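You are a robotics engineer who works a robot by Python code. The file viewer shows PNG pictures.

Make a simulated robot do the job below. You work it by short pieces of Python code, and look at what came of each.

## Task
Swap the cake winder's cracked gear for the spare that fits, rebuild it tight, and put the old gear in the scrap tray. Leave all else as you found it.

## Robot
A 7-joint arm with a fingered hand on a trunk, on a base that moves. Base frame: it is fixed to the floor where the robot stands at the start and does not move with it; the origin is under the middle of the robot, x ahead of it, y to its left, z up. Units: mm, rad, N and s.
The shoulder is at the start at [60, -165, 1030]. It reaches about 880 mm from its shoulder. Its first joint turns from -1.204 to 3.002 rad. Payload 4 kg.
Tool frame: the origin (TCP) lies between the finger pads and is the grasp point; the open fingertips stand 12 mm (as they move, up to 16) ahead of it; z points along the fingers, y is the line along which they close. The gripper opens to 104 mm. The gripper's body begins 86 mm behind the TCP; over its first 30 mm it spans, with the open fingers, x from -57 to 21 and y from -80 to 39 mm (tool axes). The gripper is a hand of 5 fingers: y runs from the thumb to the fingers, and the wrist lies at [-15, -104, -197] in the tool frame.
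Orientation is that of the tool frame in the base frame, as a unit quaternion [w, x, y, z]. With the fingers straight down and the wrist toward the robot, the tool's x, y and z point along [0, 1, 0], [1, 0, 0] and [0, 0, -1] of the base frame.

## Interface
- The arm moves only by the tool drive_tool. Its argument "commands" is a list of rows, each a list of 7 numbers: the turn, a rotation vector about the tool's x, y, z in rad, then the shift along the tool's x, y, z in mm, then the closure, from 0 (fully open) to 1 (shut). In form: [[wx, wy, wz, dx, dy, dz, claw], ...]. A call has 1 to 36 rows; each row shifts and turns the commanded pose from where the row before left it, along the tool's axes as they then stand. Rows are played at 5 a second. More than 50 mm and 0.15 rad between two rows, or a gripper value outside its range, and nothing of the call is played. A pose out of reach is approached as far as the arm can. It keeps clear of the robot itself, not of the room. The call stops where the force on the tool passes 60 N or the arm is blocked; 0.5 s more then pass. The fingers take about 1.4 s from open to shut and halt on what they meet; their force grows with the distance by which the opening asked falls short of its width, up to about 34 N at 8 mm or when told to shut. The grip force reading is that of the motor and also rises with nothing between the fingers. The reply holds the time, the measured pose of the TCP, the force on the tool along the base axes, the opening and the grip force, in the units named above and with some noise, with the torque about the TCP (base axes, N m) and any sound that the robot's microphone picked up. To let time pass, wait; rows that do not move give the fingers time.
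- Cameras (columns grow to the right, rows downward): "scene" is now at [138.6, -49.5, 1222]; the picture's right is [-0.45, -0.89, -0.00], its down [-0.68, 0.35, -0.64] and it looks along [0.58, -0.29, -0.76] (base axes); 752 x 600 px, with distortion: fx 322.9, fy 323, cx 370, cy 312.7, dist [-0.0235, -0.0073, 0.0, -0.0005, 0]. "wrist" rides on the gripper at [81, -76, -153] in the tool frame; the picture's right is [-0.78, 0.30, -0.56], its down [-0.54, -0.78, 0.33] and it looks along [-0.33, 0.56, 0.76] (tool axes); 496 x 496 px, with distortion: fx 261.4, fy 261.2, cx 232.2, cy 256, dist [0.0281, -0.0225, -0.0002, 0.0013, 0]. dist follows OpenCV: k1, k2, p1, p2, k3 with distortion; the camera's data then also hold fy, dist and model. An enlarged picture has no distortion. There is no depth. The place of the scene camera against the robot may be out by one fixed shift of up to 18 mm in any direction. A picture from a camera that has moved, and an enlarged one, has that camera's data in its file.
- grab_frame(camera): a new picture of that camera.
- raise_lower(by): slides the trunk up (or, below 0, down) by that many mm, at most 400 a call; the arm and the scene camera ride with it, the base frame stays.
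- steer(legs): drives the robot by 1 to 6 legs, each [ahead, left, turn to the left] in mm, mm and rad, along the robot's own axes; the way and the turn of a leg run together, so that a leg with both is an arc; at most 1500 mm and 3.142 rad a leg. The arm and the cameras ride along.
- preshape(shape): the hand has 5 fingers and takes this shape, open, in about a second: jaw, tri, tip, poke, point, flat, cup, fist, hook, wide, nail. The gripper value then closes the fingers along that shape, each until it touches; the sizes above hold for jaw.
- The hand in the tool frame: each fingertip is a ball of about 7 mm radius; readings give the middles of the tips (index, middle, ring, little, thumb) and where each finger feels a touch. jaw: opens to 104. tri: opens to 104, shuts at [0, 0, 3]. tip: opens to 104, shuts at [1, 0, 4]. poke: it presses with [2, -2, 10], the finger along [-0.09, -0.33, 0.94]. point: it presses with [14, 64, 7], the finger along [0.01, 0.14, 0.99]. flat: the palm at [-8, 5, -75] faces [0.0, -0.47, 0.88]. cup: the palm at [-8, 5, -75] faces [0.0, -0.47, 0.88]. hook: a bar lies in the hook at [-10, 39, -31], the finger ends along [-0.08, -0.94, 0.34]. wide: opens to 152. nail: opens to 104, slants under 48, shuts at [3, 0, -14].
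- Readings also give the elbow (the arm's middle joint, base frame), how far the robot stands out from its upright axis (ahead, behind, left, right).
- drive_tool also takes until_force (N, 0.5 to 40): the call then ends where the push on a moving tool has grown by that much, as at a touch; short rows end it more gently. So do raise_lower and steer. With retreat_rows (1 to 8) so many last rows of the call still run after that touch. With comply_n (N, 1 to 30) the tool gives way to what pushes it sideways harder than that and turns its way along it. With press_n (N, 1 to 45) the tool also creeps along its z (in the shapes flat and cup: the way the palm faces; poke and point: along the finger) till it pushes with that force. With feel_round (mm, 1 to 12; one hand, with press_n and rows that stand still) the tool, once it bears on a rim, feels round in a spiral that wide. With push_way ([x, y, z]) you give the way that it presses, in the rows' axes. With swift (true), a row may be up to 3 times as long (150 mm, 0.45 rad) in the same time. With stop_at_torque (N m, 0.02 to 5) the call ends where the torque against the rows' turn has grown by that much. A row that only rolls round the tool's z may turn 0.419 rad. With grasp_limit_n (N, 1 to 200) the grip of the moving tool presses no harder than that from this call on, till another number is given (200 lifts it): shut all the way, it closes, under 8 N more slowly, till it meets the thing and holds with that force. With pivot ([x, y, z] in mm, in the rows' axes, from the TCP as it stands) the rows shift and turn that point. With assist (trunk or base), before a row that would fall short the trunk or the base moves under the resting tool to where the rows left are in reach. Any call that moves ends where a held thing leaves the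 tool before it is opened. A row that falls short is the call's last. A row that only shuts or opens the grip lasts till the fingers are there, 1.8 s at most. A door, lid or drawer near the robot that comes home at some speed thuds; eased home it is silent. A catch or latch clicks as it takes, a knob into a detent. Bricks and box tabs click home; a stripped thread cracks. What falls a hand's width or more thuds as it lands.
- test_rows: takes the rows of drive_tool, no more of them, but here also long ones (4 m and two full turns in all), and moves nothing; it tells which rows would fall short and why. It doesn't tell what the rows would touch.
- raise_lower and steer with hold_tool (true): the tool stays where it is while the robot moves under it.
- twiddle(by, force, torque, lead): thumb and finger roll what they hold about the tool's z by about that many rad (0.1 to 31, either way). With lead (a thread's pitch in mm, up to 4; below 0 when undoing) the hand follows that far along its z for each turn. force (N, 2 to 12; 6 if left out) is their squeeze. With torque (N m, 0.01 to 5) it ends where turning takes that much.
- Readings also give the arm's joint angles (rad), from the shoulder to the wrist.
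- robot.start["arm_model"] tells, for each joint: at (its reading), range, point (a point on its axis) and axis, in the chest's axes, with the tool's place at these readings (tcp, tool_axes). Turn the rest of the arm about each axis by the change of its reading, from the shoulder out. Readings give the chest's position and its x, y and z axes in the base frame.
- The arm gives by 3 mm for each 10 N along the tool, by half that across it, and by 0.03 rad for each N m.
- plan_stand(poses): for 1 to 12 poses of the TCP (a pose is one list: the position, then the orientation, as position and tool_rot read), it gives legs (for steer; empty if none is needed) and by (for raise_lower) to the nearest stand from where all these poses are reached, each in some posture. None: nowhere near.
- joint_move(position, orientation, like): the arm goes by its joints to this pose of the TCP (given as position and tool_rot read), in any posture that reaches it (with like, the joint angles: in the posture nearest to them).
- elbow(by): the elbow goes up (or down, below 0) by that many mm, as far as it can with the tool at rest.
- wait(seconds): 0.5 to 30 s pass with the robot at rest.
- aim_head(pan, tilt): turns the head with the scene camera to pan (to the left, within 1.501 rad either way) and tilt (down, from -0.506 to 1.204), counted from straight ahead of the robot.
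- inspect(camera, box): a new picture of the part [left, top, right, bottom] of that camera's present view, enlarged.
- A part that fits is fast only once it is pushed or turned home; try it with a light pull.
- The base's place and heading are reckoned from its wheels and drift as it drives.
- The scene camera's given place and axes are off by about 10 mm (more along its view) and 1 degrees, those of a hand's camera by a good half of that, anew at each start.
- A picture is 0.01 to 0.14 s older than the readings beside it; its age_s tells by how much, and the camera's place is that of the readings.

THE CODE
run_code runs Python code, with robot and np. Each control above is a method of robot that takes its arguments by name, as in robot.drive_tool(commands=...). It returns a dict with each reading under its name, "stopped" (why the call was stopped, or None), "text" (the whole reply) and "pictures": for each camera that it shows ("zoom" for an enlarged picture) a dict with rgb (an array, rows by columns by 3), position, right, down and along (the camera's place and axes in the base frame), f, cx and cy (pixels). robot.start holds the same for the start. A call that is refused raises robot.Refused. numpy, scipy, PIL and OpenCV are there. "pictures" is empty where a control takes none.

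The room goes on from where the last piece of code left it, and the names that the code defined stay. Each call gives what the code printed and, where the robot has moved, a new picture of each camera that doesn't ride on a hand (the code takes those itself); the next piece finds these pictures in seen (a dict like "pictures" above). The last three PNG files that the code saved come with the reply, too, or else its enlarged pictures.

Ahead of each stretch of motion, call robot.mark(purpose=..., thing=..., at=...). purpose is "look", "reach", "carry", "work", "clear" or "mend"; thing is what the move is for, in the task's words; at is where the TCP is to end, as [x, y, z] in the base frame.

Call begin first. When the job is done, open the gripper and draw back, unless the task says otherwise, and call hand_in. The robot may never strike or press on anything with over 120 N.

Request:
begin()

```text
The code runs in /workdir/runs/start0.
time_s: 0.0
position: [283.5, -395.2, 1035.8]
tool_rot: [0.0, 0.707, 0.707, 0.001]
contact_force: [-0.2, -0.3, 0.3]
moment: [-0.01, -0.02, 0.0]
finger_gap: 103.6
finger_force: 0.0
shape: jaw
fingertips: [[6.4, 57.2, 3.2], [-11.1, 58.9, 3.6], [-28.8, 58.8, 0.3], [-43.3, 57.2, -18.9], [0.0, -59.1, 2.4]]
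joint angles: [-0.307, 1.299, 1.398, 2.194, 1.693, -2.009, 0.389]
elbow: [39.9, -497.1, 960.8]
trunk travel left (down, up): [-525.0, 385.0]
robot x, y, heading: [-2.0, -1.4, -0.001]
stands out: [359.0, 240.0, 240.0, 565.0]
chest position: [0.5, -3.0, 1030.5]
chest axes: [[1.0, 0.0, -0.0005], [0.0, 1.0, 0.004], [0.0005, -0.004, 1.0]]
head pan, tilt: [-0.469, 0.867]
at 0 s; pictures: scene
```

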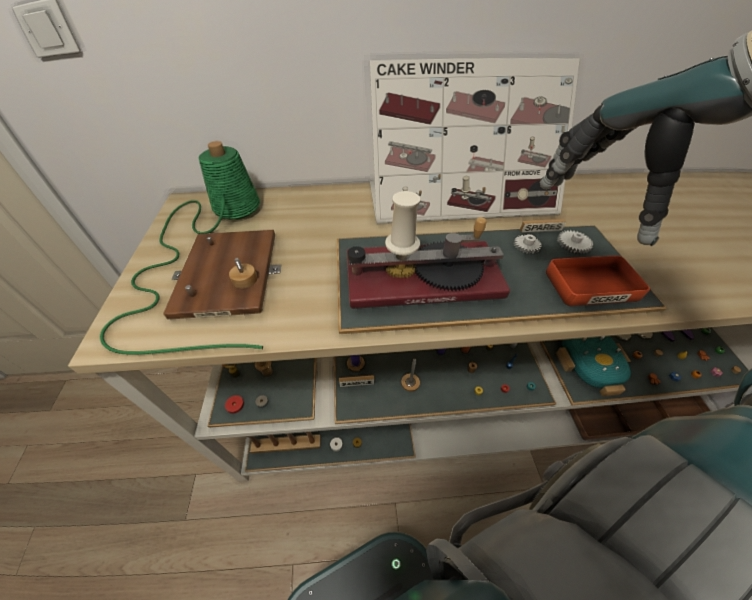

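```python
from PIL import Image
import json
print(robot.start.keys())
print(robot.start['arm_model'])
def sv(p,name):
    Image.fromarray(np.asarray(p['rgb']).astype(np.uint8)).save(name)
def zoom(cam,box,name):
    r=robot.inspect(camera=cam,box=box)
    p=r['pictures']['zoom']
    sv(p,name)
    return p
z1=zoom('scene',[365,50,585,226],'z1.png')
z2=zoom('scene',[335,175,525,327],'z2.png')
z3=zoom('scene',[495,195,665,331],'z3.png')
print({k:v for k,v in z1.items() if k!='rgb'}, z1['rgb'].shape)
print({k:v for k,v in robot.start['pictures']['scene'].items() if k!='rgb'})
```

```text
dict_keys(['stopped', 'text', 'time_s', 'position', 'tool_rot', 'contact_force', 'moment', 'finger_gap', 'finger_force', 'shape', 'fingertips', 'joint angles', 'elbow', 'trunk travel left (down, up)', 'robot x, y, heading', 'stands out', 'chest position', 'chest axes', 'head pan, tilt', 'pictures', 'arm_model'])
{'at': [-0.307, 1.29783, 1.39801, 2.19318, 1.6921, -2.0094, 0.38868], 'range': [[-1.15192, 2.96706], [-0.40143, 2.56563], [-2.56563, 2.56563], [0.03491, 2.51327], [-2.86234, 2.86234], [-2.00713, 2.00713], [-3.00197, 3.00197]], 'point': [[59.5, -90.9, 0.3], [59.5, -160.9, 0.6], [51.2, -259.2, -25.3], [40.8, -493.9, -68.4], [87.0, -476.9, 23.5], [176.9, -401.0, 206.6], [210.1, -401.3, 162.7]], 'axis': [[0.0, -1.0, 0.004], [-0.9534, 0.0012, 0.3017], [-0.0813, -0.964, -0.2532], [-0.8893, -0.0445, 0.4552], [0.4132, 0.3489, 0.8412], [0.3024, -0.9238, 0.2346], [0.6022, -0.0056, -0.7983]], 'slides': [False, False, False, False, False, False, False], 'tcp': [281.5, -387.4, 9.3], 'tool_axes': [[0.0001, 1.0, -0.007], [1.0, 0.0, 0.0005], [0.0005, -0.007, -1.0]]}
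{'position': array([ 138.6,  -49.5, 1222. ]), 'right': array([-0.4526, -0.8917, -0.0033]), 'down': array([-0.6808,  0.348 , -0.6445]), 'along': array([ 0.5758, -0.2895, -0.7646]), 'f': 1037.3, 'cx': 24.2, 'cy': 878.0, 'age_s': 0.034} (599, 752, 3)
{'position': array([ 138.6,  -49.5, 1222. ]), 'right': array([-0.4526, -0.8917, -0.0033]), 'down': array([-0.6808,  0.348 , -0.6445]), 'along': array([ 0.5758, -0.2895, -0.7646]), 'f': 322.9, 'cx': 370.0, 'cy': 312.7, 'fy': 323.0, 'dist': array([-0.0235, -0.0073,  0.    , -0.0005,  0.    ]), 'model': 'radial', 'age_s': 0.034}
at 0 s; pictures: z1.png, z2.png, z3.png
```

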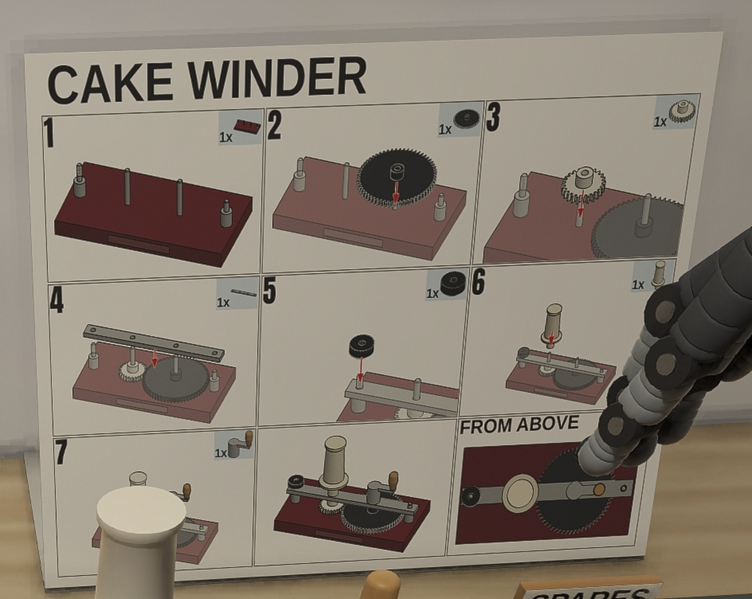

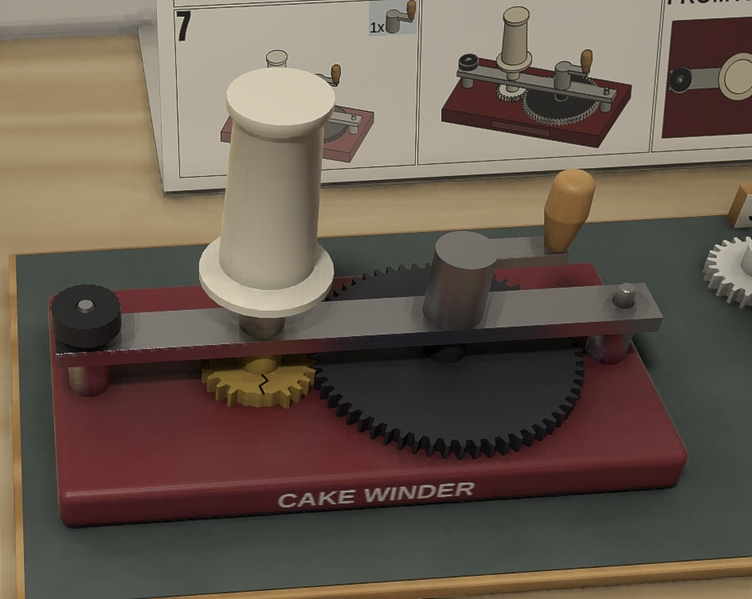

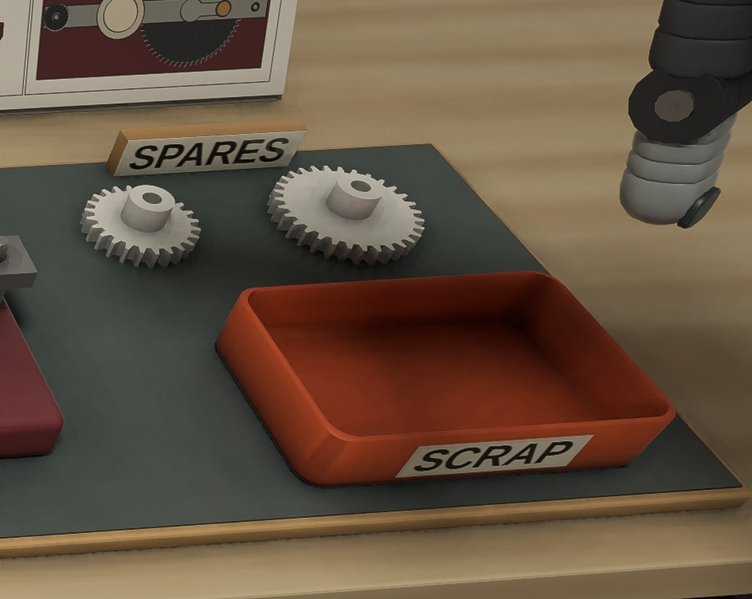

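```python
z4=zoom('scene',[372,72,512,184],'z1.png')
z5=zoom('scene',[440,72,580,184],'z2.png')
z6=zoom('scene',[440,140,570,226],'z3.png')
```

```text
at 0 s; pictures: z1.png, z2.png, z3.png
```

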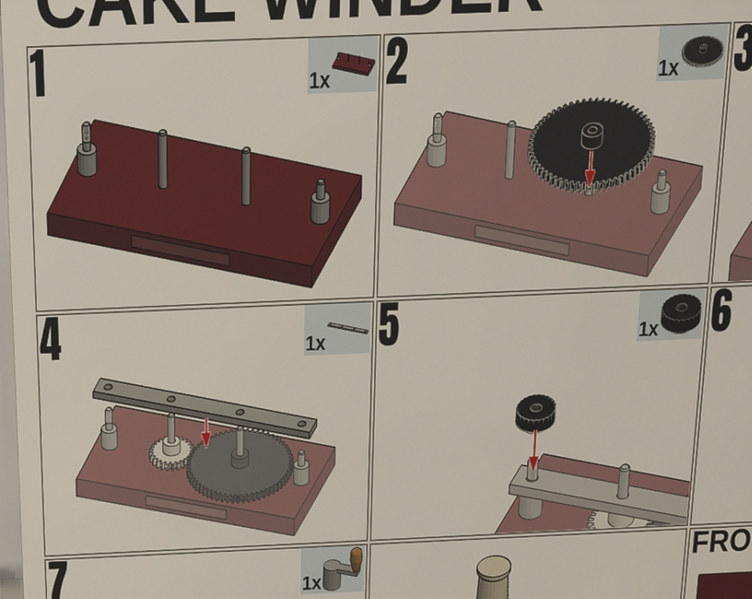

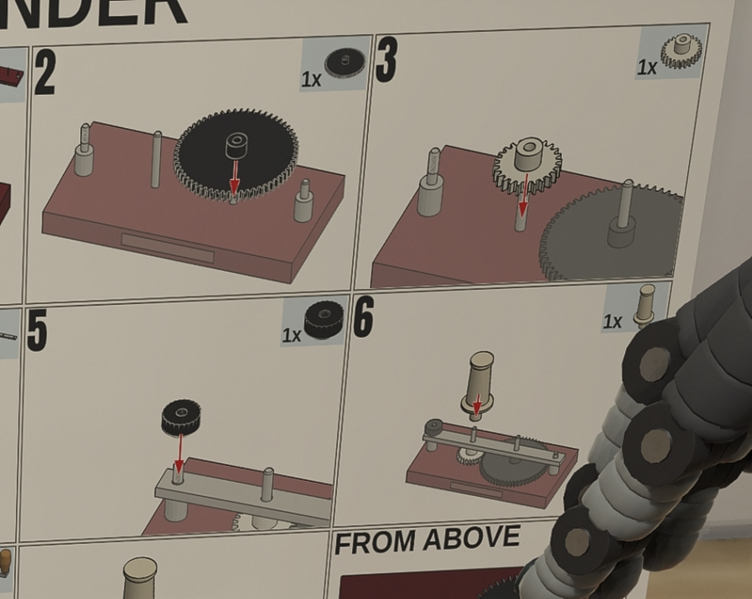

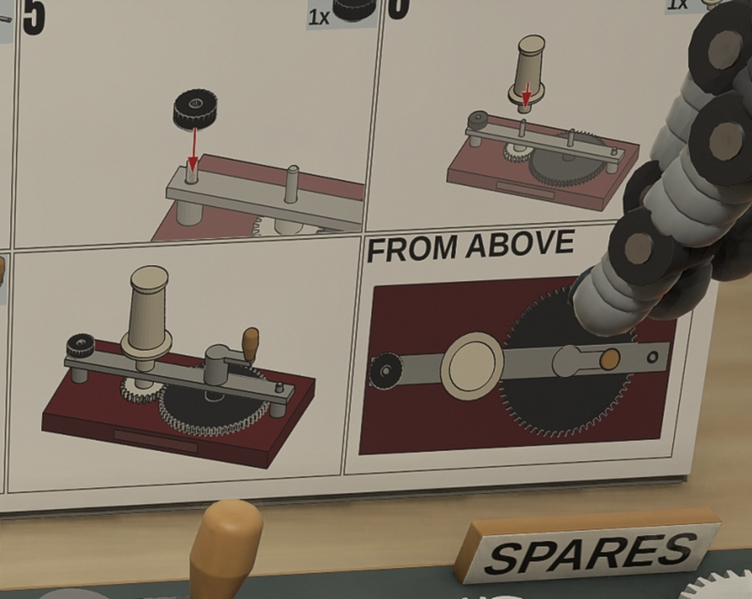

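```python
z7=zoom('scene',[340,200,450,288],'z1.png')
z8=zoom('scene',[420,205,530,293],'z2.png')
w=robot.grab_frame(camera='wrist')['pictures']['wrist']; sv(w,'z3.png')
print({k:v for k,v in w.items() if k!='rgb'})
```

```text
{'position': array([ 205.7, -314.7, 1190.2]), 'right': array([ 0.2967, -0.7766,  0.5558]), 'down': array([-0.7766, -0.5349, -0.3327]), 'along': array([ 0.5556, -0.3329, -0.7619]), 'f': 261.4, 'cx': 232.2, 'cy': 256.0, 'fy': 261.2, 'dist': array([ 0.0281, -0.0225, -0.0002,  0.0013,  0.    ]), 'model': 'radial', 'age_s': 0.034}
at 0 s; pictures: z1.png, z2.png, z3.png
```

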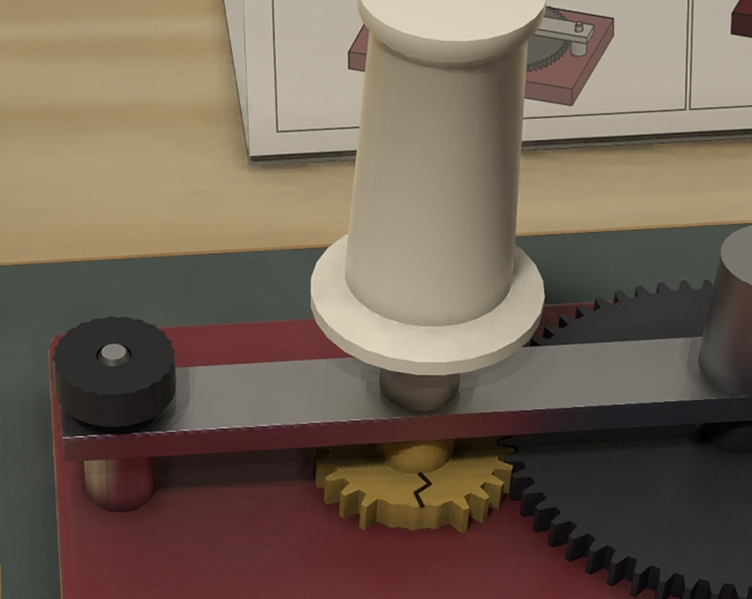

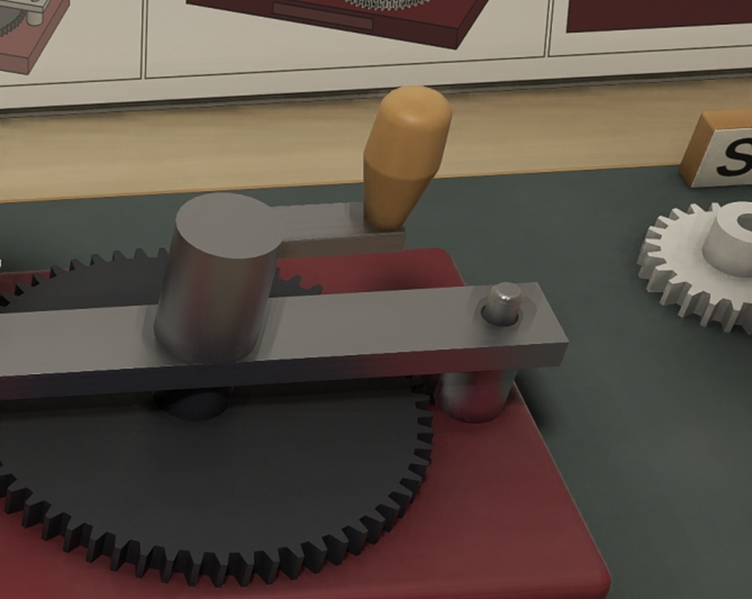

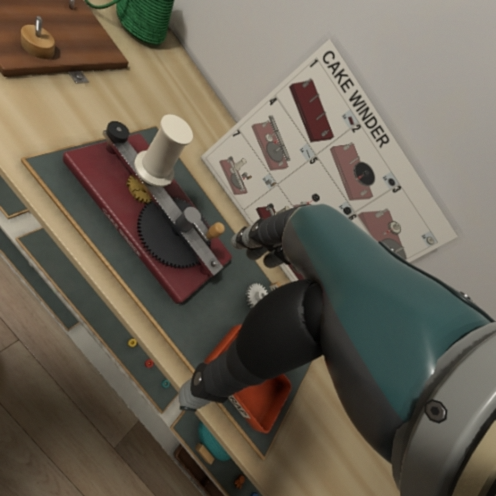

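```python
w1=zoom('wrist',[85,105,205,225],'z1.png')
w2=zoom('wrist',[130,185,250,305],'z2.png')
w3=zoom('wrist',[190,265,310,385],'z3.png')
print({k:v for k,v in w1.items() if k!='rgb'}, w1['rgb'].shape)
```

```text
{'position': array([ 205.7, -314.7, 1190.2]), 'right': array([ 0.2967, -0.7766,  0.5558]), 'down': array([-0.7766, -0.5349, -0.3327]), 'along': array([ 0.5556, -0.3329, -0.7619]), 'f': 1085.5, 'cx': 608.4, 'cy': 623.3, 'age_s': 0.034} (496, 496, 3)
at 0 s; pictures: z1.png, z2.png, z3.png
```

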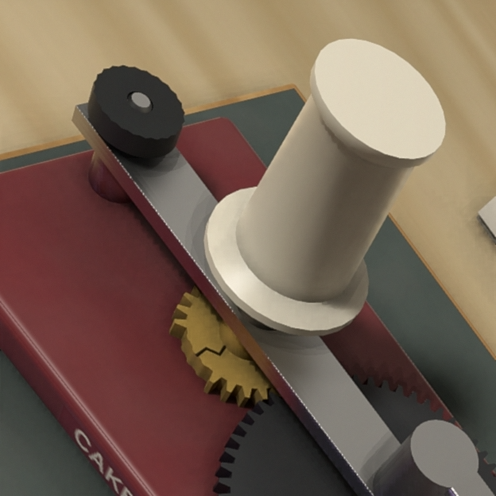

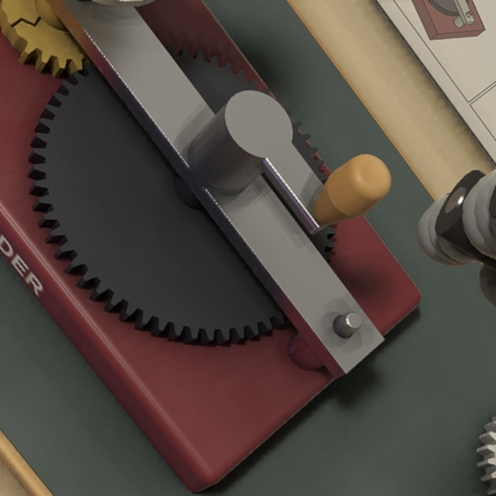

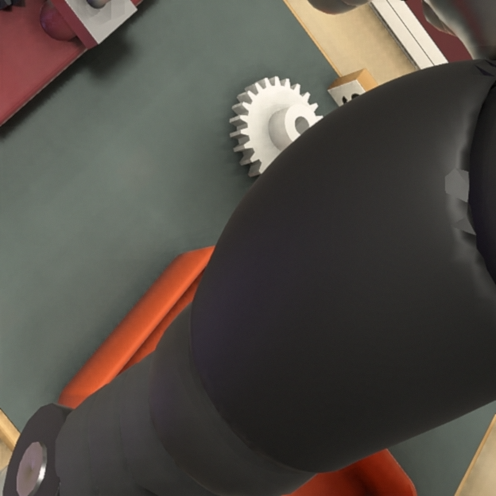

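```python
import cv2
def ray(p,u,v):
    f=p['f']; fy=p.get('fy',f)
    if 'dist' in p and p['dist'] is not None:
        K=np.array([[f,0,p['cx']],[0,fy,p['cy']],[0,0,1]])
        x,y=cv2.undistortPoints(np.array([[[u,v]]],float),K,np.array(p['dist'],float))[0,0]
    else:
        x=(u-p['cx'])/f; y=(v-p['cy'])/fy
    d=np.array(p['right'])*x+np.array(p['down'])*y+np.array(p['along'])
    return np.array(p['position'],float), d/np.linalg.norm(d)
def tri(*obs):
    A=np.zeros((3,3)); b=np.zeros(3); rs=[]
    for p,u,v in obs:
        o,d=ray(p,u,v); M=np.eye(3)-np.outer(d,d); A+=M; b+=M@o; rs.append((o,d))
    X=np.linalg.solve(A,b)
    res=[np.linalg.norm(np.cross(X-o,d)) for o,d in rs]
    return X.round(1), np.round(res,1)
def onz(p,u,v,z):
    o,d=ray(p,u,v); return (o+d*(z-o[2])/d[2]).round(1)
def proj(p,X):
    X=np.atleast_2d(np.array(X,float))-np.array(p['position'])
    c=np.stack([X@np.array(p['right']),X@np.array(p['down']),X@np.array(p['along'])],1)
    x=c[:,0]/c[:,2]; y=c[:,1]/c[:,2]
    if 'dist' in p and p['dist'] is not None:
        k1,k2,p1,p2,k3=p['dist']; r2=x*x+y*y; s=1+k1*r2+k2*r2*r2+k3*r2**3
        x,y=x*s+2*p1*x*y+p2*(r2+2*x*x), y*s+p1*(r2+2*y*y)+2*p2*x*y
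    return np.stack([x*p['f']+p['cx'],y*p.get('fy',p['f'])+p['cy']],1)
pts={
'stud':[(z7,114,352),(w1,141,100)],
'spooltop':[(z2,281,97),(w1,380,99)],
'cranktop':[(z8,229,225),(w2,258,124)],
'pin':[(z8,506,290),(w2,353,320)],
'barFR':[(z8,568,342),(w2,345,374)],
'barBR':[(z8,539,283),(w2,384,340)],
'barFL':[(z7,62,437),(w1,77,105)],
'knobtop':[(z8,416,103),(w2,372,174)],
'spare1':[(z3,151,197),(w3,303,125)],
'baseFR':[(z2,686,455),(w2,203,483)],
'baseBR':[(z8,446,249),(w2,421,295)],
'baseBL':[(z7,52,338),(w1,228,117)],
'matBL':[(z2,16,255),(w1,296,89)],
'crackend':[(z7,423,506),(w1,196,357)],
}
for k,v in pts.items(): print(k,*tri(*v))
```

```text
stud [ 510.9 -216.6  881.4] [7.7 7.7]
spooltop [ 484.2 -285.7  970.2] [8. 8.]
cranktop [ 448.9 -361.8  899.5] [9.5 9.5]
pin [ 417.5 -428.8  878.4] [10.1 10.1]
barFR [ 400.  -435.8  872.7] [10.1 10.1]
barBR [ 421.9 -445.8  871.5] [9.9 9.9]
barFL [ 505.2 -199.6  866. ] [7.7 7.7]
knobtop [ 435.6 -397.1  929.8] [9.7 9.7]
spare1 [ 437.9 -548.6  844.7] [10.9 10.9]
baseFR [ 346.8 -410.6  851.1] [10.3 10.3]
baseBR [ 470.9 -467.1  841.1] [9.8 9.8]
baseBL [ 579.6 -228.1  832.5] [7.5 7.5]
matBL [ 642.6 -235.7  811.6] [7.5 7.5]
crackend [ 459.9 -276.5  847.4] [8.9 8.9]
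at 0 s; pictures: none, as the robot has not moved
```

```python
from scipy.spatial.transform import Rotation as Rot
from scipy.optimize import least_squares
np.set_printoptions(suppress=True,precision=3,linewidth=160)
def q2R(q): return Rot.from_quat([q[1],q[2],q[3],q[0]]).as_matrix()
def R2q(R):
    q=Rot.from_matrix(R).as_quat(); return [float(q[3]),float(q[0]),float(q[1]),float(q[2])]
def Rdown(yaw):
    y=np.array([np.cos(yaw),np.sin(yaw),0]); z=np.array([0,0,-1.]); return np.stack([np.cross(y,z),y,z],1)
AM=robot.start['arm_model']
def fk(q):
    R=np.eye(3); t=np.zeros(3); P=[]
    for i in range(7):
        a=np.array(AM['axis'][i]); a/=np.linalg.norm(a); p=np.array(AM['point'][i])
        P.append(R@p+t)
        Ri=Rot.from_rotvec(a*(q[i]-AM['at'][i])).as_matrix()
        t=R@(p-Ri@p)+t; R=R@Ri
    return R@np.array(AM['tcp'])+t, R@np.array(AM['tool_axes']).T, P
lo=np.array(AM['range'])[:,0]; hi=np.array(AM['range'])[:,1]
def ik(pos,R,ch,q0):
    def f(q):
        p,Rr,_=fk(q)
        return np.r_[(p+np.array([0,0,ch])-pos),200*Rot.from_matrix(Rr@R.T).as_rotvec(),0.5*(q-q0), 0.5*((q-(lo+hi)/2)/((hi-lo)/2))**6]
    s=least_squares(f,np.clip(q0,lo+.01,hi-.01),bounds=(lo,hi))
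    return s.x, np.linalg.norm(s.fun[:6])
q0=np.array(robot.start['joint angles'])
yaw0=np.radians(-23.8)
for ch in [1030,1100,1150,1200,1250]:
    print(ch)
    for P in [(449,-362,890),(484,-286,1020),(511,-217,875),(438,-548,840),(330,-560,860),(540,-130,830)]:
        q,e=ik(np.array(P),Rdown(yaw0),ch,q0); print('  ',P,q,round(e,2), (fk(q)[2][3]+[0,0,ch]).round(0))
poses=[list(P)+R2q(Rdown(yaw0)) for P in [(449,-362,890),(484,-286,1020),(511,-217,875),(438,-548,840),(330,-560,860),(540,-130,830)]]
print(robot.plan_stand(poses=poses))
```

```text
1030
   (449, -362, 890) [-0.675  1.569  0.867  2.183  1.131 -1.39   1.043] 0.0 [  79. -501. 1035.]
   (484, -286, 1020) [-0.68   1.949  1.133  2.02   1.426 -1.55   1.162] 0.0 [ 156. -470. 1137.]
   (511, -217, 875) [-0.94   2.126  0.958  2.136  1.151 -1.301  1.575] 0.0 [ 222. -441. 1136.]
   (438, -548, 840) [-0.502  1.269  0.781  1.754  1.114 -1.265  0.384] 0.0 [  30. -490.  948.]
   (330, -560, 860) [-0.553  0.975  1.159  1.933  1.098 -1.55   0.153] 0.0 [ -26. -453.  878.]
   (540, -130, 830) [-1.095  2.437  0.978  2.027  1.113 -1.269  1.826] 0.01 [ 304. -368. 1145.]
1100
   (449, -362, 890) [-0.727  1.547  0.689  2.199  0.96  -1.236  1.135] 0.0 [  74. -501. 1095.]
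   (484, -286, 1020) [-0.76   1.891  1.037  2.125  1.291 -1.44   1.253] 0.0 [ 152. -478. 1184.]
   (511, -217, 875) [-1.038  2.168  0.831  2.141  0.976 -1.188  1.727] 0.0 [ 242. -433. 1193.]
   (438, -548, 840) [-0.375  1.133  0.591  1.736  0.983 -1.19   0.346] 0.0 [  26. -474.  971.]
   (330, -560, 860) [-0.548  0.855  1.032  1.928  1.005 -1.412  0.103] 0.0 [ -41. -429.  917.]
   (540, -130, 830) [-1.152  2.53   0.806  2.001  0.982 -1.136  2.001] 0.01 [ 327. -344. 1205.]
1150
   (449, -362, 890) [-0.028  0.966  0.178  2.179  0.646 -1.549  0.758] 0.0 [  74. -443.  961.]
   (484, -286, 1020) [-0.82   1.87   0.949  2.172  1.177 -1.352  1.326] 0.0 [ 152. -481. 1223.]
   (511, -217, 875) [-1.115  2.224  0.74   2.114  0.849 -1.11   1.856] 0.01 [ 261. -422. 1234.]
   (438, -548, 840) [-0.276  0.999  0.505  1.695  0.873 -1.165  0.273] 0.0 [  28. -453.  978.]
   (330, -560, 860) [-0.544  0.783  0.943  1.896  0.944 -1.306  0.064] 0.0 [ -49. -413.  949.]
   (540, -130, 830) [-1.152  2.566  0.648  1.992  0.876 -0.967  2.13 ] 17.63 [ 332. -336. 1256.]
1200
   (449, -362, 890) [-0.09   0.829  0.172  2.133  0.514 -1.473  0.677] 0.0 [  59. -415.  974.]
   (484, -286, 1020) [-0.885  1.873  0.852  2.193  1.051 -1.258  1.415] 0.0 [ 157. -481. 1265.]
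   (511, -217, 875) [ 0.278  0.492 -0.259  2.063  0.138 -1.693  0.761] 0.01 [ 161. -318.  916.]
   (438, -548, 840) [-0.219  0.882  0.455  1.632  0.786 -1.111  0.196] 0.0 [  32. -430.  993.]
   (330, -560, 860) [-0.532  0.721  0.855  1.841  0.891 -1.196  0.023] 0.0 [ -53. -398.  983.]
   (540, -130, 830) [ 0.329  0.267 -0.416  1.884 -0.092 -1.634  0.809] 0.01 [ 184. -244.  895.]
1250
   (449, -362, 890) [-0.135  0.707  0.162  2.064  0.405 -1.375  0.603] 0.0 [  45. -385.  995.]
   (484, -286, 1020) [-0.959  1.902  0.754  2.189  0.916 -1.16   1.526] 0.0 [ 169. -478. 1311.]
   (511, -217, 875) [ 0.182  0.43  -0.236  1.989  0.054 -1.553  0.73 ] 0.0 [ 135. -299.  949.]
   (438, -548, 840) [-0.174  0.782  0.42   1.545  0.72  -1.037  0.117] 0.0 [  37. -407. 1016.]
   (330, -560, 860) [-0.508  0.668  0.771  1.763  0.846 -1.087 -0.024] 0.0 [ -53. -383. 1019.]
   (540, -130, 830) [ 0.253  0.229 -0.394  1.792 -0.153 -1.488  0.806] 0.01 [ 161. -232.  933.]
{'stopped': None, 'text': 'legs: []\nby: 0.0', 'legs': [], 'by': 0.0, 'pictures': {}}
at 0 s; pictures: scene
```

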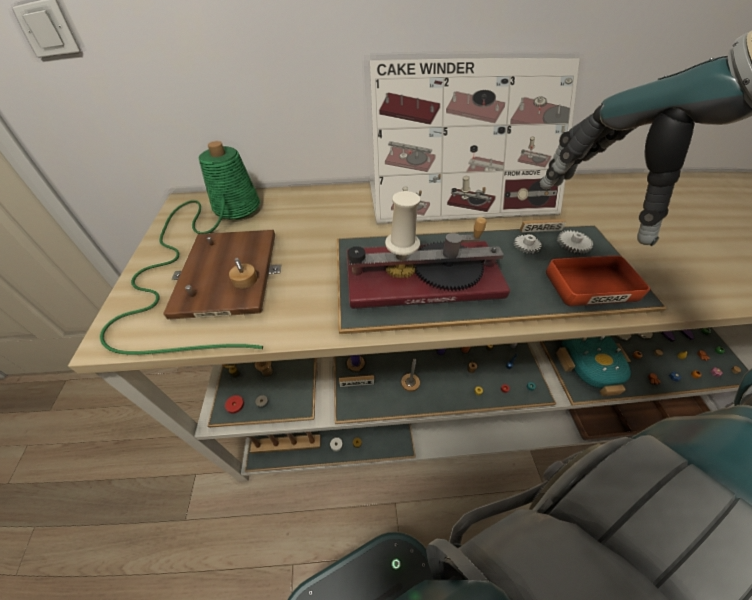

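```python
from PIL import ImageDraw
def tips_world(r):
    R=q2R(r['tool_rot']); return np.array(r['position'])+np.array(r['fingertips'])@R.T
def draw(p,name,X=None,rad=None,lines=None,scale=1,col=(0,255,0)):
    im=Image.fromarray(np.asarray(p['rgb']).astype(np.uint8))
    if scale!=1: im=im.resize((int(im.width*scale),int(im.height*scale)),Image.BICUBIC)
    d=ImageDraw.Draw(im)
    if X is not None:
        for x in np.atleast_2d(X):
            u,v=(proj(p,x)[0]+0.5)*scale-0.5
            d.line([u-4,v,u+4,v],fill=col); d.line([u,v-4,u,v+4],fill=col)
            if rad:
                rr=rad*p['f']*scale/((x-p['position'])@p['along']); d.ellipse([u-rr,v-rr,u+rr,v+rr],outline=col)
    for L in lines or []:
        uv=(proj(p,L)+0.5)*scale-0.5
        d.line([tuple(a) for a in uv],fill=col)
    im.save(name)
r0=robot.start
T=tips_world(r0); print(T)
sf0=zoom('scene',[525,140,685,268],'t.png'); draw(sf0,'z1.png',T,7)
wf0=zoom('wrist',[210,195,300,285],'t.png'); draw(wf0,'z2.png',T,7)
wt0=zoom('wrist',[150,345,240,435],'t.png'); draw(wt0,'z3.png',T,7)
for i in range(4):
    r=robot.grab_frame(camera='wrist'); p=r['pictures']['wrist']; print(list(r.keys()),p['position'],p['along'],p['right'])
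print(r['text'])
```

```text
[[ 340.704 -388.796 1032.69 ]
 [ 342.405 -406.295 1032.268]
 [ 342.3   -424.    1035.542]
 [ 340.673 -438.527 1054.72 ]
 [ 224.403 -395.197 1033.316]]
['stopped', 'text', 'taken', 'pictures'] [ 205.7 -314.7 1190.2] [ 0.556 -0.333 -0.762] [ 0.297 -0.777  0.556]
['stopped', 'text', 'taken', 'pictures'] [ 205.7 -314.7 1190.2] [ 0.556 -0.333 -0.762] [ 0.297 -0.777  0.556]
['stopped', 'text', 'taken', 'pictures'] [ 205.7 -314.7 1190.2] [ 0.556 -0.333 -0.762] [ 0.297 -0.777  0.556]
['stopped', 'text', 'taken', 'pictures'] [ 205.7 -314.7 1190.2] [ 0.556 -0.333 -0.762] [ 0.297 -0.777  0.556]
taken
at 0 s; pictures: z2.png, t.png, z3.png
```

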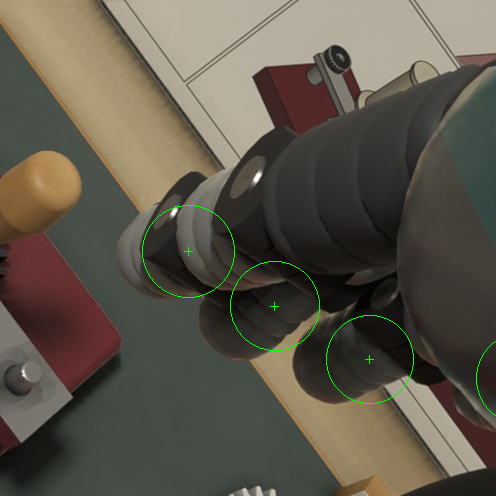

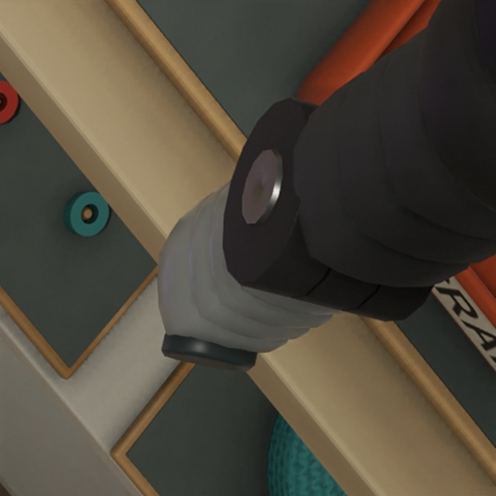

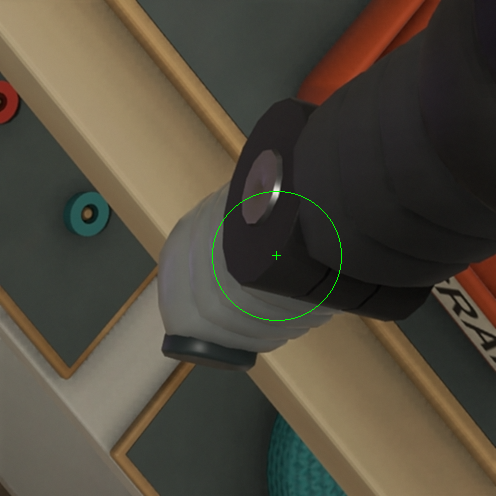

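```python
def zoom(cam,box,name=None):
    r=robot.inspect(camera=cam,box=[int(round(b)) for b in box])
    p=r['pictures']['zoom']
    if name: sv(p,name)
    return p
draw(sf0,'z1.png',T,7,scale=1.5)
sa=zoom('scene',[338,225,468,335],'z2.png')
sb=zoom('scene',[505,210,630,310],'z3.png')
print(sf0['f'],sa['f'],sb['f'])
```

```text
1391.1 1751.3 1856.3
at 0 s; pictures: z1.png, z2.png, z3.png
```

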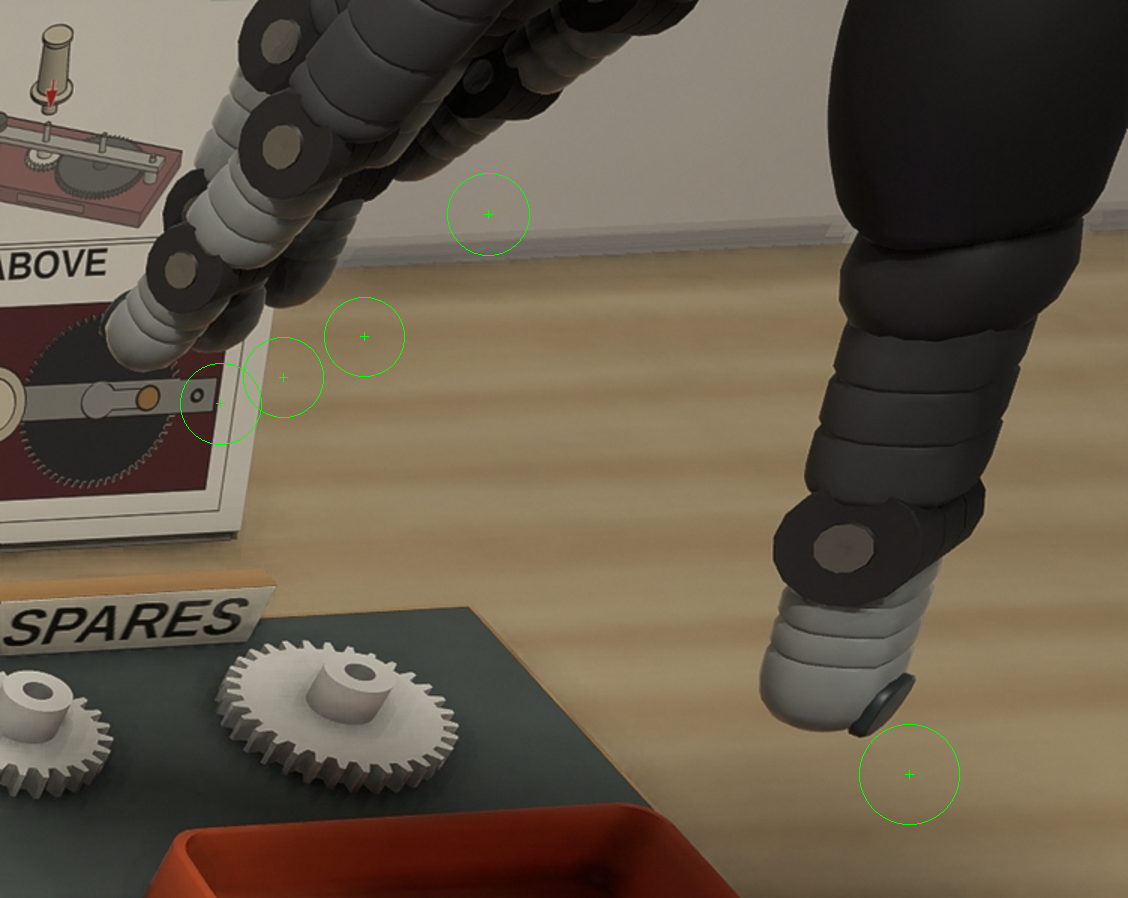

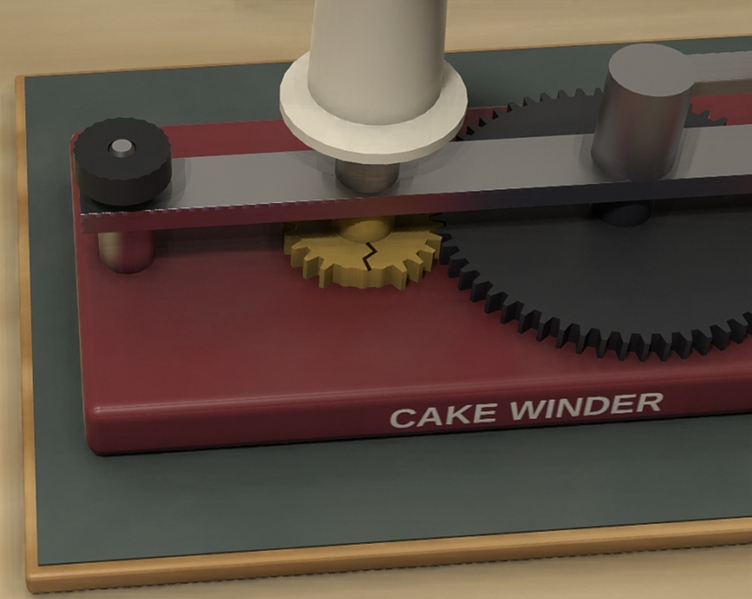

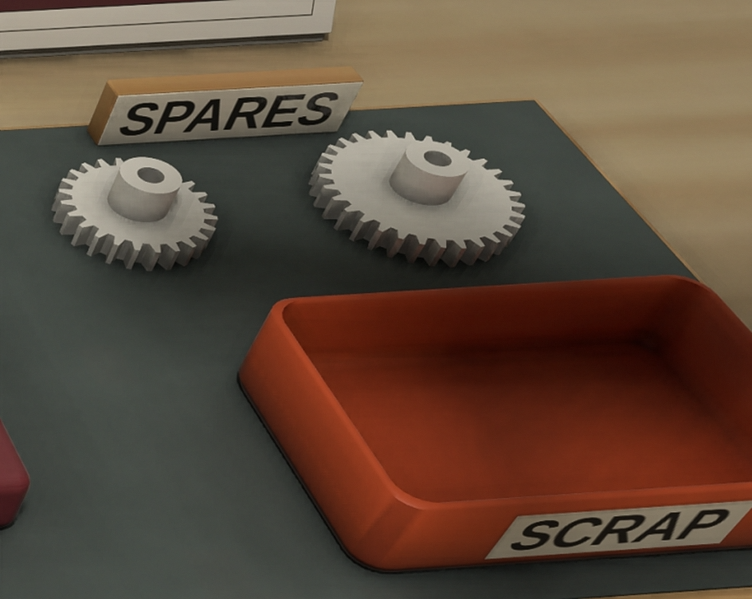

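```python
def iswrist(p): return p['rgb'].shape[1]==496
def corr(p,dw,ds):
    d=dw if iswrist(p) else ds
    R=np.stack([p['right'],p['down'],p['along']],1).astype(float)
    U,_,Vt=np.linalg.svd(R); R=U@Vt
    R2=R@Rot.from_rotvec(d[3:]).as_matrix()
    q=dict(p); q['position']=np.array(p['position'])+R@d[:3]; q['right'],q['down'],q['along']=R2.T
    return q
known=[] # (pic,u,v,X,sigma_mm)
known+=[(sf0,146/1.5,331/1.5,T[0],1.0),(sf0,818/1.5,681/1.5,T[4],1.0),(sf0,222/1.5,311/1.5,T[1],1.5),(sf0,303/1.5,265/1.5,T[2],1.5)]
known+=[(wf0,163,253,T[0],1.0),(wf0,243,317,T[1],1.0),(wf0,338,362,T[2],1.0),(wt0,225,282,T[4],1.0)]
samez=[['barFR','barBR','barFL'],['baseFR','baseBR','baseBL']]
sig={'knobtop':2,'baseFR':1.5,'baseBR':1.5,'baseBL':1.5}
CAL={'dw':np.zeros(6),'ds':np.zeros(6)}
def resid_mm(p,u,v,X):
    depth=(X-p['position'])@p['along']
    return (proj(p,X)[0]-[u,v])*depth/p['f']
def BA(verbose=True,extra=None):
    names=list(pts); X0=np.array([tri(*[(corr(p,CAL['dw'],CAL['ds']),u,v) for p,u,v in pts[k]])[0] for k in names])
    def f(x):
        dw,ds=x[:6],x[6:12]; X=x[12:].reshape(-1,3); cache={}
        def C_(p):
            if id(p) not in cache: cache[id(p)]=corr(p,dw,ds)
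            return cache[id(p)]
        r=[dw[:3]/4,dw[3:]/0.008,ds[:3]/12,ds[3:]/0.015]
        for k,Xk in zip(names,X):
            for p,u,v in pts[k]: r.append(resid_mm(C_(p),u,v,Xk)/sig.get(k,0.35))
        for p,u,v,Xk,s in known: r.append(resid_mm(C_(p),u,v,Xk)/s)
        for g in samez:
            z=np.array([X[names.index(k),2] for k in g]); r.append((z-z.mean())/max(sig.get(k,0.35) for k in g))
        if extra: r.append(extra(dict(zip(names,X))))
        return np.concatenate(r)
    s=least_squares(f,np.r_[CAL['dw'],CAL['ds'],X0.ravel()],x_scale=np.r_[[1,1,1,.003,.003,.003]*2,np.ones(X0.size)],loss='soft_l1',f_scale=2)
    CAL['dw'],CAL['ds']=s.x[:6],s.x[6:12]; X=s.x[12:].reshape(-1,3)
    sd=np.sqrt(np.diag(np.linalg.inv(s.jac.T@s.jac)))
    if verbose:
        print('dw',CAL['dw'][:3],np.degrees(CAL['dw'][3:]),sd[:3],'\nds',CAL['ds'][:3],np.degrees(CAL['ds'][3:]),sd[6:9],'cost',s.cost)
        for i,k in enumerate(names): print(k,X[i].round(1),sd[12+3*i:15+3*i].round(1),[round(float(np.linalg.norm(resid_mm(C(p),u,v,X[i]))),1) for p,u,v in pts[k]])
        print('known',[resid_mm(C(p),u,v,Xk).round(1).tolist() for p,u,v,Xk,s_ in known])
    return dict(zip(names,X))
def C(p): return corr(p,CAL['dw'],CAL['ds'])
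W=BA()
```

```text
dw [ 4.533 -0.757  2.823] [ 0.067  0.111 -0.12 ] [1.424 1.374 1.497] 
ds [10.238  9.381 -4.998] [-0.249 -0.296  0.748] [3.348 2.567 3.354] cost 6.848984990539937
stud [ 510.4 -221.7  875.5] [4.1 1.8 3.6] [0.0, 0.0]
spooltop [ 478.7 -291.3  968.4] [2.9 1.3 2.1] [0.0, 0.0]
cranktop [ 447.1 -368.4  893. ] [2.9 1.7 3.1] [0.1, 0.1]
pin [ 418.2 -438.6  866.9] [2.9 2.5 3.8] [0.0, 0.0]
barFR [ 401.4 -446.9  859.1] [2.7 2.6 3.9] [0.1, 0.1]
barBR [ 423.1 -456.5  859.1] [3.  2.7 3.9] [0.2, 0.2]
barFL [ 505.6 -204.3  859.1] [4.2 1.9 3.9] [0.0, 0.0]
knobtop [ 432.6 -403.6  924.5] [4.5 3.5 4.8] [0.0, 0.0]
spare1 [ 443.2 -567.   825.6] [4.8 5.9 6.4] [0.0, 0.0]
baseFR [ 349.9 -424.6  829.4] [2.7 3.1 5.1] [1.3, 0.9]
baseBR [ 472.6 -477.5  828.9] [4.6 3.9 5.3] [0.5, 0.5]
baseBL [ 577.7 -233.   828.3] [6.1 2.3 5.2] [0.9, 0.7]
matBL [ 642.8 -240.7  805.8] [7.2 2.3 5.9] [0.1, 0.1]
crackend [ 460.4 -282.2  838.4] [3.4 1.6 4. ] [0.2, 0.2]
known [[0.7, 0.3], [0.3, -0.2], [-1.4, -0.8], [-1.6, -0.1], [-0.9, 0.7], [0.3, -0.7], [0.5, 0.8], [0.1, -0.4]]
at 0 s; pictures: none, as the robot has not moved
```

```python
ST={'r':robot.start,'c':0.0}
def pose():
    r=ST['r']; return np.array(r['position'],float), q2R(r['tool_rot'])
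def yaw_of(R): return np.arctan2(R[1,1],R[0,1])
def show(r,full=False):
    if full: print(r['text']); return
    R=q2R(r['tool_rot'])
    print('t',r['time_s'],'stop',r['stopped'],'pos',r['position'],'yaw %.2f'%np.degrees(yaw_of(R)),'z',R[:,2].round(3),'F',r['contact_force'],'M',r['moment'],'gap',r['finger_gap'],'ff',r['finger_force'])
def rows_path(wps,c0=None,vmax=32,wmax=0.11,start=None,ease=True,blend=25):
    """wps: list of (pos,R,closure). Smooth path through them (corners rounded)."""
    p0,R0=start or pose(); c0=ST['c'] if c0 is None else c0
    P=[p0]+[np.array(w[0],float) for w in wps]; Rs=[R0]+[w[1] for w in wps]; Cs=[c0]+[w[2] for w in wps]
    L=[max(np.linalg.norm(P[i+1]-P[i]),Rot.from_matrix(Rs[i].T@Rs[i+1]).magnitude()*vmax/wmax,1e-3) for i in range(len(wps))]
    S=np.r_[0,np.cumsum(L)]
    def at(s):
        i=min(max(np.searchsorted(S,s,side='right')-1,0),len(L)-1); t=(s-S[i])/L[i]
        p=P[i]+(P[i+1]-P[i])*t
        for j in range(1,len(P)-1):
            b=min(blend,L[j-1]/2,L[j]/2)
            if abs(s-S[j])<b:
                a0=P[j]+(P[j-1]-P[j])*b/L[j-1]; a1=P[j]+(P[j+1]-P[j])*b/L[j]; u=(s-S[j]+b)/(2*b)
                p=(1-u)**2*a0+2*u*(1-u)*P[j]+u*u*a1
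        R=Rs[i]@Rot.from_rotvec(Rot.from_matrix(Rs[i].T@Rs[i+1]).as_rotvec()*t).as_matrix()
        return p,R,Cs[i]+(Cs[i+1]-Cs[i])*t
    n=int(np.ceil(S[-1]/vmax))+(2 if ease else 0)
    w=np.ones(n)
    if ease and n>=4: w[0]=w[-1]=0.35; w[1]=w[-2]=0.75
    elif ease: w[0]=w[-1]=0.6
    ss=np.cumsum(w)/w.sum()*S[-1]
    rows=[]; p,R=p0,R0
    for s in ss:
        p1,R1,c=at(min(s,S[-1]))
        rows.append([float(a) for a in np.r_[Rot.from_matrix(R.T@R1).as_rotvec(),R.T@(p1-p),np.clip(c,0,1)]]); p,R=p1,R1
    return rows
def drive(rows,full=False,**kw):
    r=robot.drive_tool(commands=rows,**kw); ST['r']=r; ST['c']=rows[-1][6]; show(r,full); return r
def go(wps,vmax=32,wmax=0.11,ease=True,blend=25,full=False,**kw):
    return drive(rows_path(wps,vmax=vmax,wmax=wmax,ease=ease,blend=blend),full=full,**kw)
def zat(cam,X,half,name=None,ref=None):
    """zoom round world point X; half = half width in px of the plain picture"""
    p=ref or robot.grab_frame(camera=cam)['pictures'][cam]
    u,v=proj(C(p),X)[0]; H,Wd=p['rgb'].shape[:2]; hw=half; hh=half*H/Wd
    u=np.clip(u,hw,Wd-hw-1); v=np.clip(v,hh,H-hh-1)
    return zoom(cam,[u-hw,v-hh,u+hw,v+hh],name)
bar=W['stud'][:2]-W['pin'][:2]; yaw0=np.arctan2(-bar[0],bar[1]); print(np.degrees(yaw0))
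RD=Rdown(yaw0)
tgt=np.array([447,-368,965.])
rows=rows_path([(tgt+[-10,0,45],RD,0.3),(tgt,RD,0.4)])
print(robot.test_rows(commands=rows)['text'])
robot.mark(purpose='reach',thing='crank',at=[447,-368,880])
r=robot.preshape(shape='tri'); ST['r']=r; show(r,True)
r=go([(tgt+[-10,0,45],RD,0.3),(tgt,RD,0.4)],full=True)
rA=r
wA=robot.grab_frame(camera='wrist')['pictures']['wrist']; sv(wA,'z1.png')
```

```text
-23.03446841940223
every row is in reach
fingertips at the last pose, as now bent (base frame): [[501.0, -385.0, 962.0], [495.0, -401.0, 961.0], [489.0, -416.0, 965.0], [481.0, -429.0, 984.0], [391.0, -344.0, 963.0]]
time_s: 0.9
position: [283.5, -395.0, 1035.3]
tool_rot: [-0.001, 0.707, 0.707, 0.0]
contact_force: [0.9, 0.0, -0.2]
moment: [-0.02, -0.01, 0.02]
finger_gap: 102.1
finger_force: 0.1
shape: tri
fingertips: [[8.6, 58.3, 2.7], [-8.9, 59.4, 3.3], [-24.9, -8.2, -49.7], [-36.3, -8.8, -54.4], [0.0, -59.1, 2.4]]
joint angles: [-0.307, 1.297, 1.398, 2.194, 1.691, -2.009, 0.389]
elbow: [40.9, -496.8, 960.1]
trunk travel left (down, up): [-525.0, 385.0]
robot x, y, heading: [-2.0, -1.4, -0.001]
stands out: [359.0, 240.0, 240.0, 565.0]
chest position: [0.5, -3.0, 1030.5]
chest axes: [[1.0, 0.0, -0.0005], [0.0, 1.0, 0.004], [0.0005, -0.004, 1.0]]
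head pan, tilt: [-0.469, 0.867]
time_s: 4.0
position: [446.8, -366.6, 965.2]
tool_rot: [-0.001, 0.834, 0.551, 0.001]
contact_force: [0.9, -0.4, -0.4]
moment: [0.0, -0.01, 0.0]
finger_gap: 63.0
finger_force: 0.0
shape: tri
fingertips: [[8.4, 37.9, 4.2], [-9.4, 37.9, 3.7], [-24.7, -6.8, -55.4], [-36.1, -7.2, -62.4], [0.3, -39.2, 2.7]]
joint angles: [-0.546, 1.637, 0.97, 2.122, 1.304, -1.539, 0.963]
elbow: [89.1, -505.2, 1055.7]
joints allow a turn about the tool's z of: [2.443, -3.491]
trunk travel left (down, up): [-525.0, 385.0]
robot x, y, heading: [-2.0, -1.4, -0.001]
stands out: [509.0, 240.0, 240.0, 575.0]
chest position: [0.7, -4.7, 1028.4]
chest axes: [[1.0, 0.0, -0.0013], [0.0, 1.0, 0.0038], [0.0013, -0.0038, 1.0]]
head pan, tilt: [-0.469, 0.867]
at 4 s; pictures: scene, z1.png
```

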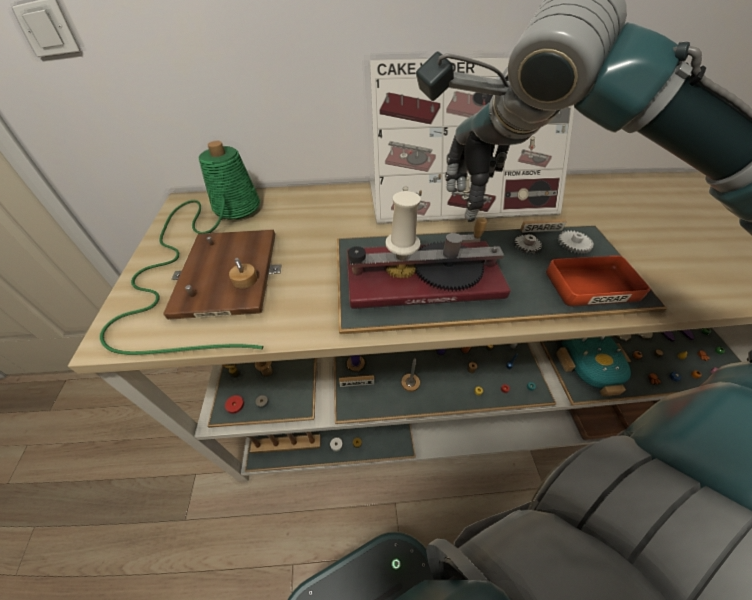

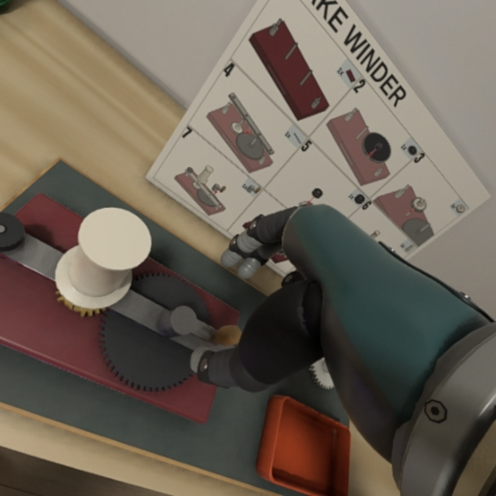

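```python
a1=zoom('wrist',[140,265,250,375],'z1.png')
a2=zoom('wrist',[0,190,160,350],'z2.png')
sA=zoom('scene',[410,120,555,270],'z3.png')
```

```text
at 4 s; pictures: z1.png, z2.png, z3.png
```

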